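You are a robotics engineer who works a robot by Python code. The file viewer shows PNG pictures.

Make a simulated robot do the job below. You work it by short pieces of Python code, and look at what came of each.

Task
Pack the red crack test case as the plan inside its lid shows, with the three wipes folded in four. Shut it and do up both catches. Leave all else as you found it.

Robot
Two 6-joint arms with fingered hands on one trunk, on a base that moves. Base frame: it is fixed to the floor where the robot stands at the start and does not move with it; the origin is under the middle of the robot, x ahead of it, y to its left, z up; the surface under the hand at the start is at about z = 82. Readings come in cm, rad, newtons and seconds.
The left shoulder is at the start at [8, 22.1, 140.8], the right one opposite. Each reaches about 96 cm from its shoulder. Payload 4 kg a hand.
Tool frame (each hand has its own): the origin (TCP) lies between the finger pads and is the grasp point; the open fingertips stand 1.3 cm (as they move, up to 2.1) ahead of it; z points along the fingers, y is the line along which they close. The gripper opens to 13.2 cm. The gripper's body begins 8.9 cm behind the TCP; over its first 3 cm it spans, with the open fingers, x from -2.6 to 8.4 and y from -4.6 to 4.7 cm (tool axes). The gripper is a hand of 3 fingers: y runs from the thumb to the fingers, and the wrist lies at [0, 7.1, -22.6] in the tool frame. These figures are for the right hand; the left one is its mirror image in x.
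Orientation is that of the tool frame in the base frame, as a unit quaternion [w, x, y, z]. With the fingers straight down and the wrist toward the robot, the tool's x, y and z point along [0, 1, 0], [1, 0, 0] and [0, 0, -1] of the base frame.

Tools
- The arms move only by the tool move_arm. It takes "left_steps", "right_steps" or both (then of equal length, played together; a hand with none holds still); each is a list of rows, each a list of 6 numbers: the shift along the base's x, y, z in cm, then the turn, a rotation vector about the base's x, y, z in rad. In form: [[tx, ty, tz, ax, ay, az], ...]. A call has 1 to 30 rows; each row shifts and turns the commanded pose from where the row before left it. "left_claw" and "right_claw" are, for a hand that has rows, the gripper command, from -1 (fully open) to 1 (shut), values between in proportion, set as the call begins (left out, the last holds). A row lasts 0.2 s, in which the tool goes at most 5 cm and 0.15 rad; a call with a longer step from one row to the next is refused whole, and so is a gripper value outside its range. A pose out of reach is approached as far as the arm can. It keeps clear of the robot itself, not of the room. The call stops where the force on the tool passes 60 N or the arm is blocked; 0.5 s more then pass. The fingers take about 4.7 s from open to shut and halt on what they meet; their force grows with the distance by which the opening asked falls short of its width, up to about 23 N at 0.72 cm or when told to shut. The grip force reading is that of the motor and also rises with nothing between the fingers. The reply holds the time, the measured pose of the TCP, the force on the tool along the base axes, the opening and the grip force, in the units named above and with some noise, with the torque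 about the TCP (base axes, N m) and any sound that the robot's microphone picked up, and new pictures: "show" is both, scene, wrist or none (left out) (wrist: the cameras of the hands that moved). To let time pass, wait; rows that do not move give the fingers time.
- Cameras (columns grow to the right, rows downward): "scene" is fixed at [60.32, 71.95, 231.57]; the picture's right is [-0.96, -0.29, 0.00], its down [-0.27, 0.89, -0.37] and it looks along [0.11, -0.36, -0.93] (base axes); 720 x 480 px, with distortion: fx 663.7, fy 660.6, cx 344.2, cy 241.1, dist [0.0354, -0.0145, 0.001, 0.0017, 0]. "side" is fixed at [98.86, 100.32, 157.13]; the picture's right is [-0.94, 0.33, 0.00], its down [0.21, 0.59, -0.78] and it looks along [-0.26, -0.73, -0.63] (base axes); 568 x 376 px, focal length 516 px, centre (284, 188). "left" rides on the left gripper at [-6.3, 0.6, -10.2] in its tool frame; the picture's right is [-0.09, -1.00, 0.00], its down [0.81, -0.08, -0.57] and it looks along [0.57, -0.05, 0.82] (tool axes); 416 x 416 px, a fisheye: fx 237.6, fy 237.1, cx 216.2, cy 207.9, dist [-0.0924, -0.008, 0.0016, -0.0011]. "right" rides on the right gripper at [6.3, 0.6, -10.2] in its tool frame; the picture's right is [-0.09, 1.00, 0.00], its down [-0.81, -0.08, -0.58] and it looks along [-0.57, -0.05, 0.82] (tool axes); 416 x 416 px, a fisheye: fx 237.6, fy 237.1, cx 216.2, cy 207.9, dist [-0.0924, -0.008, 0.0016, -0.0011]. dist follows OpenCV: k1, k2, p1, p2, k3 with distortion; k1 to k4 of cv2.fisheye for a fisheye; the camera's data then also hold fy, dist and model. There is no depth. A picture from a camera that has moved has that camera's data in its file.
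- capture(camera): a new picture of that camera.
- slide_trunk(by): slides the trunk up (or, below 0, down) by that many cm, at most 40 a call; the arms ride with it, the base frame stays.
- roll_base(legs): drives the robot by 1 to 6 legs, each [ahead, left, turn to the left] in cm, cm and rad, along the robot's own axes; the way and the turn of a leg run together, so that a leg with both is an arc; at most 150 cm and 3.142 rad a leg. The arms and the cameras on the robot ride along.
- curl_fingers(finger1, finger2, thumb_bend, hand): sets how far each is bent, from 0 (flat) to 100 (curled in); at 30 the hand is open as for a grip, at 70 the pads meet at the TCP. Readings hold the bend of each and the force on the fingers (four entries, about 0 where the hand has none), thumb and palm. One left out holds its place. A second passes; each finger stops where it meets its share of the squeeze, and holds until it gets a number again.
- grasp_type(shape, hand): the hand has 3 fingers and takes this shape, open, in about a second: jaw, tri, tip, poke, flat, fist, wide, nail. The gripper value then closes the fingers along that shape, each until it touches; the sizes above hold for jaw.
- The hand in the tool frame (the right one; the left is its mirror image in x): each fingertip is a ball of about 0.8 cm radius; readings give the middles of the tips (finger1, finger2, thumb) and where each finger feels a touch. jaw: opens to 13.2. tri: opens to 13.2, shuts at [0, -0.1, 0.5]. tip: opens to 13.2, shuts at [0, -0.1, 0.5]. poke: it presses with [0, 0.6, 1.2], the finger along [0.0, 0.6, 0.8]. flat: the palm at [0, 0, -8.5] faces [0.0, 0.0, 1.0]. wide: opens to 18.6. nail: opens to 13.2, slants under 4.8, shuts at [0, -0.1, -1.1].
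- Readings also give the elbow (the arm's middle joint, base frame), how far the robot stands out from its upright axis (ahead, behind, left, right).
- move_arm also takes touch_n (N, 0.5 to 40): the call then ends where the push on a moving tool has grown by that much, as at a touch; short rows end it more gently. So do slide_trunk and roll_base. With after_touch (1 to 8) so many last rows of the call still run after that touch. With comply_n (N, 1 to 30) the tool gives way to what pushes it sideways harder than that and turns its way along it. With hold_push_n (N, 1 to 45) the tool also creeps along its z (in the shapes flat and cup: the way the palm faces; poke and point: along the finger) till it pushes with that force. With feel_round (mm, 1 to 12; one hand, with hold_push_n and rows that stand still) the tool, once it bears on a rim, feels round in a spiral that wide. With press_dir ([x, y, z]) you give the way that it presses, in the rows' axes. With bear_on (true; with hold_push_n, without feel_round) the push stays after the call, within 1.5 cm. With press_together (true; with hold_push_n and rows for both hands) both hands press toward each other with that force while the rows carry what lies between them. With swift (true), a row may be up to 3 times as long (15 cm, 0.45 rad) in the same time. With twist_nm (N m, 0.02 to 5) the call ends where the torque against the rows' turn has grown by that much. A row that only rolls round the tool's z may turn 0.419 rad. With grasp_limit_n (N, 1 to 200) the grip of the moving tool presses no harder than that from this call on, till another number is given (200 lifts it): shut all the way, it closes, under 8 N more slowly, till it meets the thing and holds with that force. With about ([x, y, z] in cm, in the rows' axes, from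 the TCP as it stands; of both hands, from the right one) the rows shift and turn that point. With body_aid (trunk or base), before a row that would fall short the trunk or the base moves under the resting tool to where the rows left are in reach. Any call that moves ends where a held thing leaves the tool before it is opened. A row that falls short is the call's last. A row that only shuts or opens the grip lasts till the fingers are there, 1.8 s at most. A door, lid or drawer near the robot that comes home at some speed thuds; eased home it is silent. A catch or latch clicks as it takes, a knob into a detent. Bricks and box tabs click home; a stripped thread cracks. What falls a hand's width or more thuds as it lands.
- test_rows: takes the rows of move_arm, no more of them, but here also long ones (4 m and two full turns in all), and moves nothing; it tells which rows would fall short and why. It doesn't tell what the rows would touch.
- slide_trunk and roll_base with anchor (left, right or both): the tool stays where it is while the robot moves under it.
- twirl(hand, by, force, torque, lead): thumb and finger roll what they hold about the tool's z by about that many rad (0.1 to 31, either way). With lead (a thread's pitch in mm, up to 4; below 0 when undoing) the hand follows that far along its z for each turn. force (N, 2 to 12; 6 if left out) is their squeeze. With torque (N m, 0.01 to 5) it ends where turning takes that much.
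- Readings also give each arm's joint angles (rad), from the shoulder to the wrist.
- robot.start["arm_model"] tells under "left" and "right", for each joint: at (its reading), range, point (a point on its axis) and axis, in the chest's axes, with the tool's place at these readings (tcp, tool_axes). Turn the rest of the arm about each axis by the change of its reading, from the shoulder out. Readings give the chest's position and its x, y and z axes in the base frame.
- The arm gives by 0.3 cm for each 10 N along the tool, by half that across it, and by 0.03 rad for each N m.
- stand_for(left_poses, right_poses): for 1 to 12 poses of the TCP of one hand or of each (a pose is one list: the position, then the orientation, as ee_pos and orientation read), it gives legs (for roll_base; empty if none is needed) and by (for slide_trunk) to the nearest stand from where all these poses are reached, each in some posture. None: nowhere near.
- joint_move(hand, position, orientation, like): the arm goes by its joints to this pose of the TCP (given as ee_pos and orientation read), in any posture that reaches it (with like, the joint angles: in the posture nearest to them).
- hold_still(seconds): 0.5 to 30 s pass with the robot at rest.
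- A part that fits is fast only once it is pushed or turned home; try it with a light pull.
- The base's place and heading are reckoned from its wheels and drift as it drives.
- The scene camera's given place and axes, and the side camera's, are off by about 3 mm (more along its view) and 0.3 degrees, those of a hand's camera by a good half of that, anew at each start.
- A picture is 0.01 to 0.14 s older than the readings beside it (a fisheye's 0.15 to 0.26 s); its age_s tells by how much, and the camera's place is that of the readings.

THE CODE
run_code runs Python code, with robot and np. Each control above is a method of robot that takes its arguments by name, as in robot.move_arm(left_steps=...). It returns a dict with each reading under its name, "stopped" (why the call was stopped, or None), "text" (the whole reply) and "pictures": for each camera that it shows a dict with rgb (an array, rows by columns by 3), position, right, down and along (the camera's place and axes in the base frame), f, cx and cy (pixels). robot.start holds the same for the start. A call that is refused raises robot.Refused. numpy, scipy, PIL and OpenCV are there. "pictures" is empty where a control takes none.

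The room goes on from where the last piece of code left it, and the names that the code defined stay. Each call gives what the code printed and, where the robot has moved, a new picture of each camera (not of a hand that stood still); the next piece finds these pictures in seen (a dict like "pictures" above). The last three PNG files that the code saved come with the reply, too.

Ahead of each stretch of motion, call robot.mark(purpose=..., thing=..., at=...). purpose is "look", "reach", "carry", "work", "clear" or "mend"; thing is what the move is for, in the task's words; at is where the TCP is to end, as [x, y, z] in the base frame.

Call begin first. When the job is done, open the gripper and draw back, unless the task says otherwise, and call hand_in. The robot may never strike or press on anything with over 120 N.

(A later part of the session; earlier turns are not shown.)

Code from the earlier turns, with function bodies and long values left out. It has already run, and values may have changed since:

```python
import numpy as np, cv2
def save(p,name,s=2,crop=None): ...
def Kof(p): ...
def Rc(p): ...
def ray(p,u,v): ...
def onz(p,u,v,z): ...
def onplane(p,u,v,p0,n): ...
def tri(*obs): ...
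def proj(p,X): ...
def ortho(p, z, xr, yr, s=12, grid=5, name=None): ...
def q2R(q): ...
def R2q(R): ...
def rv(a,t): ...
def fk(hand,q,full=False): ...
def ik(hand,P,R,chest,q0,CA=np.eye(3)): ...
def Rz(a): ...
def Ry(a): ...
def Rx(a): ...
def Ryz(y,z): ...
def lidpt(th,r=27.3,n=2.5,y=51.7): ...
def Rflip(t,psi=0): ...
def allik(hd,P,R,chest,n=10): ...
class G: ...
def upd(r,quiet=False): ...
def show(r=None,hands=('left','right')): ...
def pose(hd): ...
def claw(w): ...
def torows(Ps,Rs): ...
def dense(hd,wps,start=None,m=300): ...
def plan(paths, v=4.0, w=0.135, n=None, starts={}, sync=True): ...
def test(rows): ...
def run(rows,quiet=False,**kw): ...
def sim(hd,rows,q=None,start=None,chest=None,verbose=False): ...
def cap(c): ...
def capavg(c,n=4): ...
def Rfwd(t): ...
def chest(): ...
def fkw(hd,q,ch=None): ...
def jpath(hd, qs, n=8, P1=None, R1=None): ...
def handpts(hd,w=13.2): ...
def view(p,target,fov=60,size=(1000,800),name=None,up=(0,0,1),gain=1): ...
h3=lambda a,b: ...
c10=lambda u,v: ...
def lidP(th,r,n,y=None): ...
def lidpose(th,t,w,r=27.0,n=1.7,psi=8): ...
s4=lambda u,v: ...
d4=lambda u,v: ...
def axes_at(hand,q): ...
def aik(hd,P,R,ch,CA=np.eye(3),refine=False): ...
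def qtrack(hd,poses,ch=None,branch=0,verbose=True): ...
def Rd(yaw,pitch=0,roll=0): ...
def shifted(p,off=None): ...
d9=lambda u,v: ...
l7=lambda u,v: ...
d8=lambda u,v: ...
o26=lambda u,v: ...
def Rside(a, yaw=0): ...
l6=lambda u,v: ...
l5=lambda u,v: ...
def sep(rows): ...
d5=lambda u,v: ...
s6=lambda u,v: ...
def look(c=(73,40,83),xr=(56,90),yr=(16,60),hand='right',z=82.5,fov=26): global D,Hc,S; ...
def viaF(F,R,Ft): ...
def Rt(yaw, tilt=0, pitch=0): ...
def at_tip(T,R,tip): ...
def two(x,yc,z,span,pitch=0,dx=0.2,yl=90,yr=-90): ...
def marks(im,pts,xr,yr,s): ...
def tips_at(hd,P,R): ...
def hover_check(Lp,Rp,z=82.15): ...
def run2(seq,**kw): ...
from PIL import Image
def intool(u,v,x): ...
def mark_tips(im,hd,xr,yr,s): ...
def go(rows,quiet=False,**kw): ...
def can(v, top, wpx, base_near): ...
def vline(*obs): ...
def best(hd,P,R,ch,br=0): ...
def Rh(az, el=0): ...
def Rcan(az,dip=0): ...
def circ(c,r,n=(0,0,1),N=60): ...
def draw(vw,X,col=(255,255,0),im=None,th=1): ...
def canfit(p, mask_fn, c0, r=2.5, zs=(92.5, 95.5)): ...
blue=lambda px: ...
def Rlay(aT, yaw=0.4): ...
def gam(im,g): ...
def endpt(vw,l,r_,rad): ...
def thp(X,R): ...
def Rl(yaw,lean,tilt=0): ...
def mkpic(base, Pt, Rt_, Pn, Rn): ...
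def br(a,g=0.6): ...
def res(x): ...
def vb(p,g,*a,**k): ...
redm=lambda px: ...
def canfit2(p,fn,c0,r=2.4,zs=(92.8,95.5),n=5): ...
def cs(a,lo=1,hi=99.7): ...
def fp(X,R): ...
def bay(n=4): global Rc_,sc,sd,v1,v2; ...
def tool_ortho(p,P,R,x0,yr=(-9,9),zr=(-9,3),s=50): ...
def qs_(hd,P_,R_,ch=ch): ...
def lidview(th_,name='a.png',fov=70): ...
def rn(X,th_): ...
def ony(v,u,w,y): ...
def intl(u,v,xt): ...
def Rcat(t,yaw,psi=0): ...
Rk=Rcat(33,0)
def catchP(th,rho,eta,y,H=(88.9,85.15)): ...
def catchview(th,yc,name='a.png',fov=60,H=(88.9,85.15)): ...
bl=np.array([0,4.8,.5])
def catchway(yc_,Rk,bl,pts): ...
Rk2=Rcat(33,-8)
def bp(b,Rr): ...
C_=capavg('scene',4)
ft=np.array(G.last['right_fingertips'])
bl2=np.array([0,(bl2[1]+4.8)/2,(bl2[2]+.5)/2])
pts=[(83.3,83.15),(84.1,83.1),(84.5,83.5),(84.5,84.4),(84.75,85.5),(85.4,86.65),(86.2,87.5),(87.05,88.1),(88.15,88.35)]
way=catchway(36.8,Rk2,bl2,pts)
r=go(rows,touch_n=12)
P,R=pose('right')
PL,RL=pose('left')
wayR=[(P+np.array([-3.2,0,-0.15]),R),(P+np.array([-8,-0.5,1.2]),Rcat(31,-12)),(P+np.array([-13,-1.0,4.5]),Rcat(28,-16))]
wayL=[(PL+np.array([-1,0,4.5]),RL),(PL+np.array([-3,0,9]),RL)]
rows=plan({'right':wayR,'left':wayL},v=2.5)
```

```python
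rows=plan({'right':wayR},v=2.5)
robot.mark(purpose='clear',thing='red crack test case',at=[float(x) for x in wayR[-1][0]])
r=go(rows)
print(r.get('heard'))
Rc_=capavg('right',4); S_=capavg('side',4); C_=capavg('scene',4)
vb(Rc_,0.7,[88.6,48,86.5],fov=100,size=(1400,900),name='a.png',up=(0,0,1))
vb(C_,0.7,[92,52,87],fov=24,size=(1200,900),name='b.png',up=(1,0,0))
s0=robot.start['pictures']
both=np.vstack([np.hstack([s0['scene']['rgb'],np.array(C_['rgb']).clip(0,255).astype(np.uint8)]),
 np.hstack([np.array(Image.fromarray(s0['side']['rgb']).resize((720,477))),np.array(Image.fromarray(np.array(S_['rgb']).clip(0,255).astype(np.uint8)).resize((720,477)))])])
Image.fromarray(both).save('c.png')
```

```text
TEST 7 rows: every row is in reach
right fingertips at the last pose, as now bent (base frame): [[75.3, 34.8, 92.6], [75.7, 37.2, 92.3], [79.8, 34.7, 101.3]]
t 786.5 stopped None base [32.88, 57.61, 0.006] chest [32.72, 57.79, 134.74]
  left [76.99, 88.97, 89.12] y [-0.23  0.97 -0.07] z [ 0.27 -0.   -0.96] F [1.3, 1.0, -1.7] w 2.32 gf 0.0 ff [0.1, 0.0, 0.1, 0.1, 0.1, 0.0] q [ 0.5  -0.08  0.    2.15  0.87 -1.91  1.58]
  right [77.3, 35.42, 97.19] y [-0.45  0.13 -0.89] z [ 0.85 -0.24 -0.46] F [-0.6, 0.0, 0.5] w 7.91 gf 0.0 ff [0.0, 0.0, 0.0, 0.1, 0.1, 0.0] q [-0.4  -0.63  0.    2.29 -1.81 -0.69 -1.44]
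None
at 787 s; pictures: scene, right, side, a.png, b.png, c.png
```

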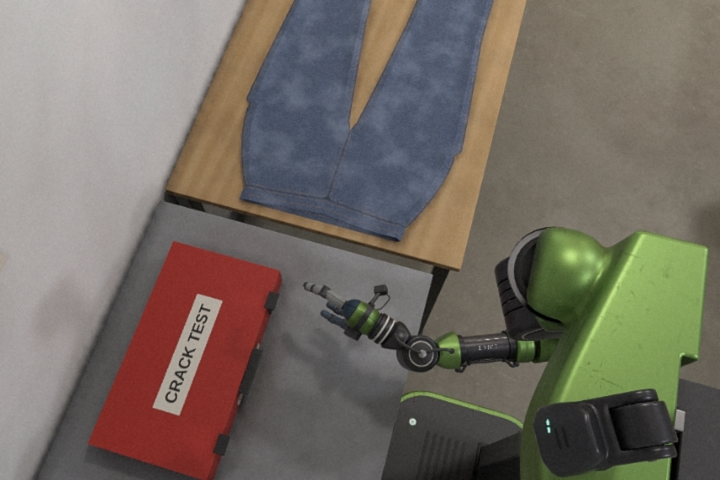

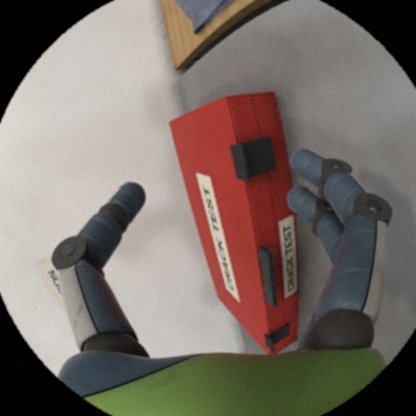

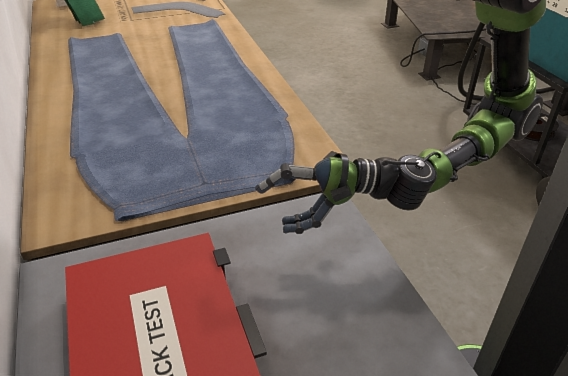

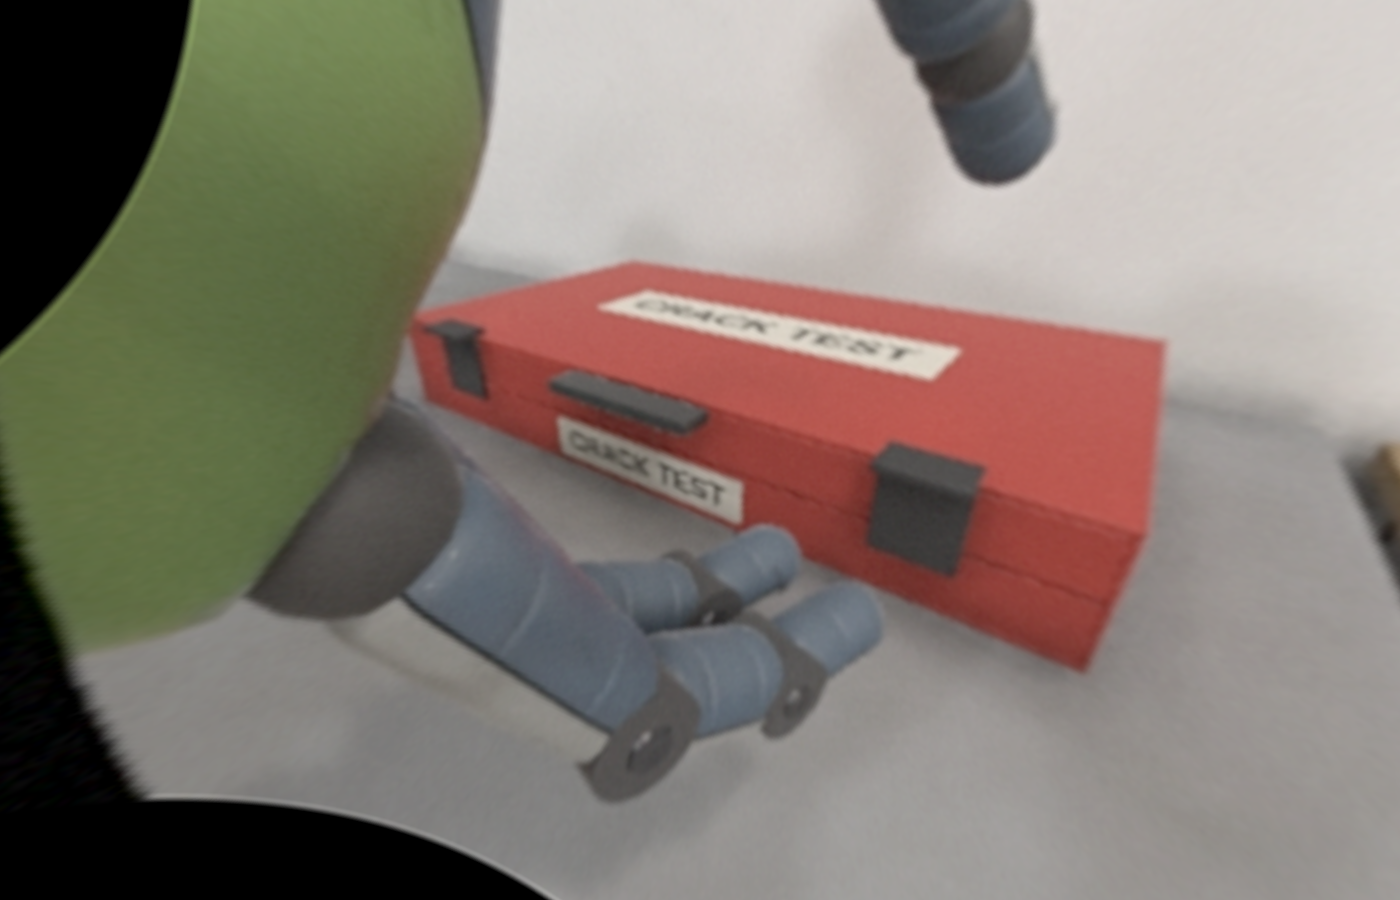

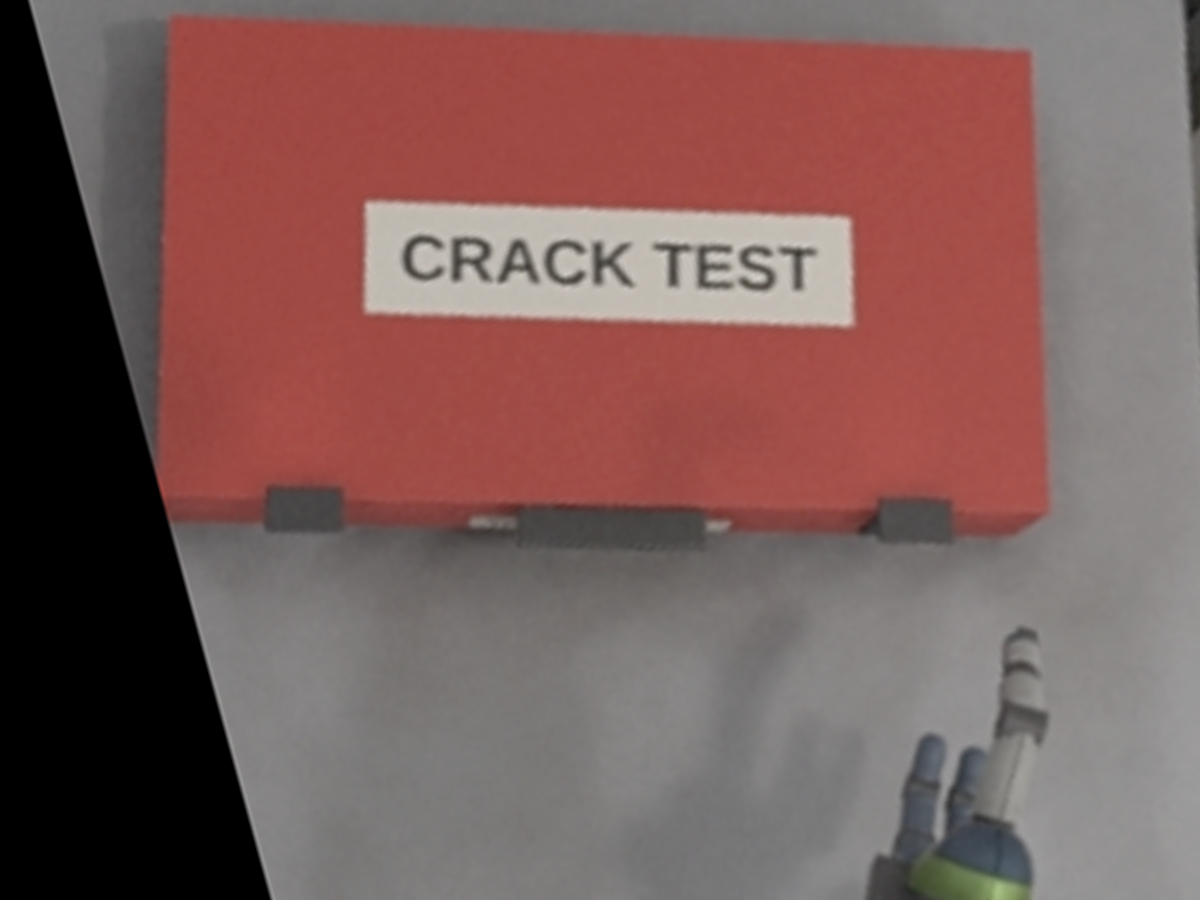

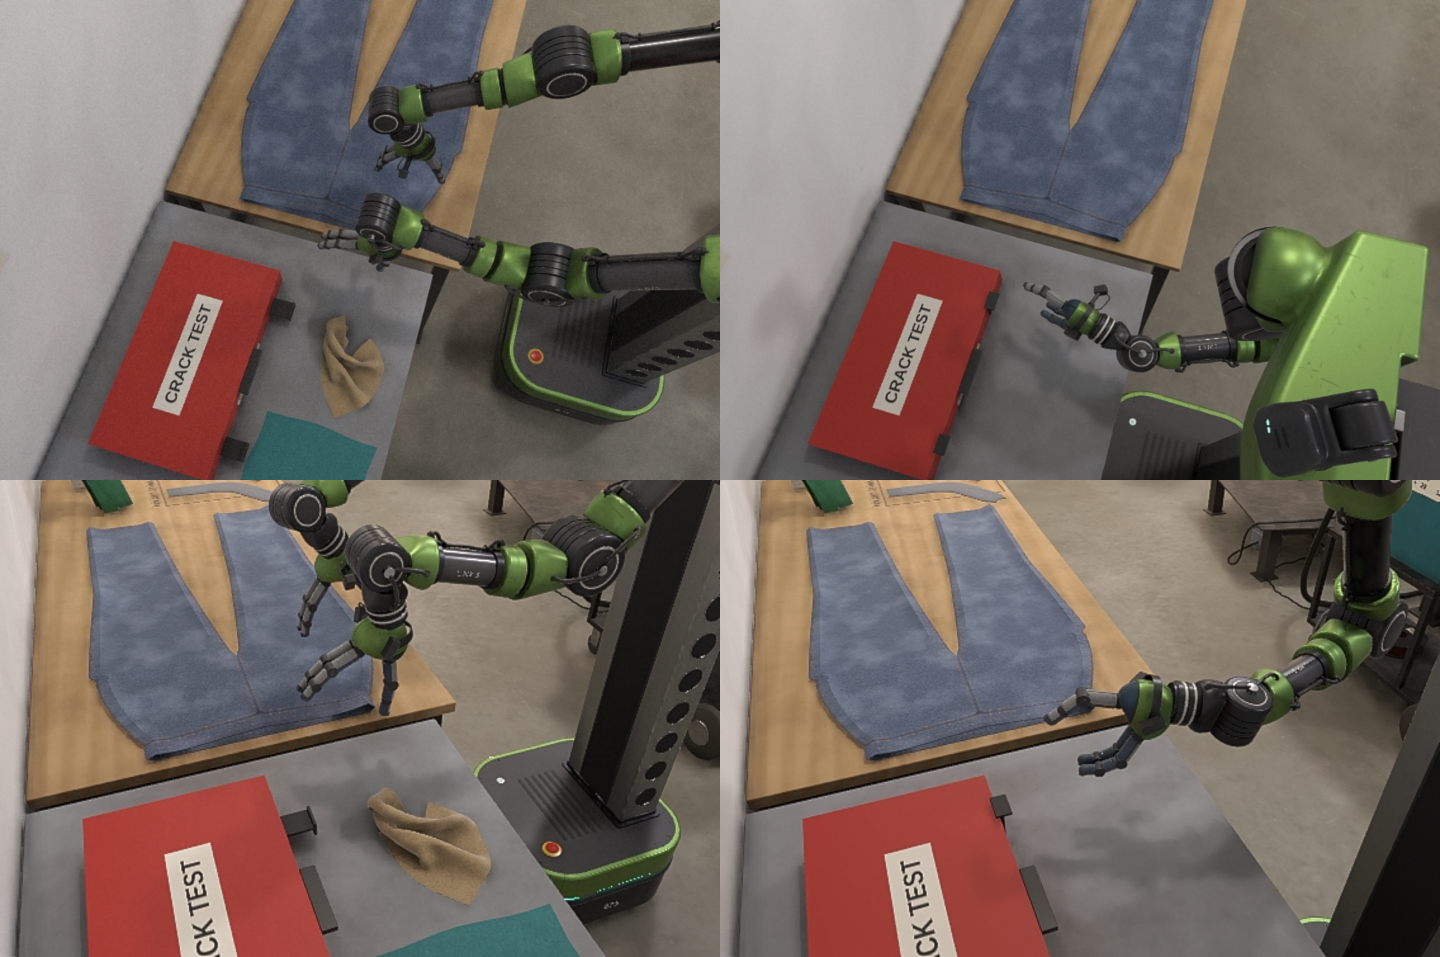

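Request:
hand_in()

```text
Handed in.
```

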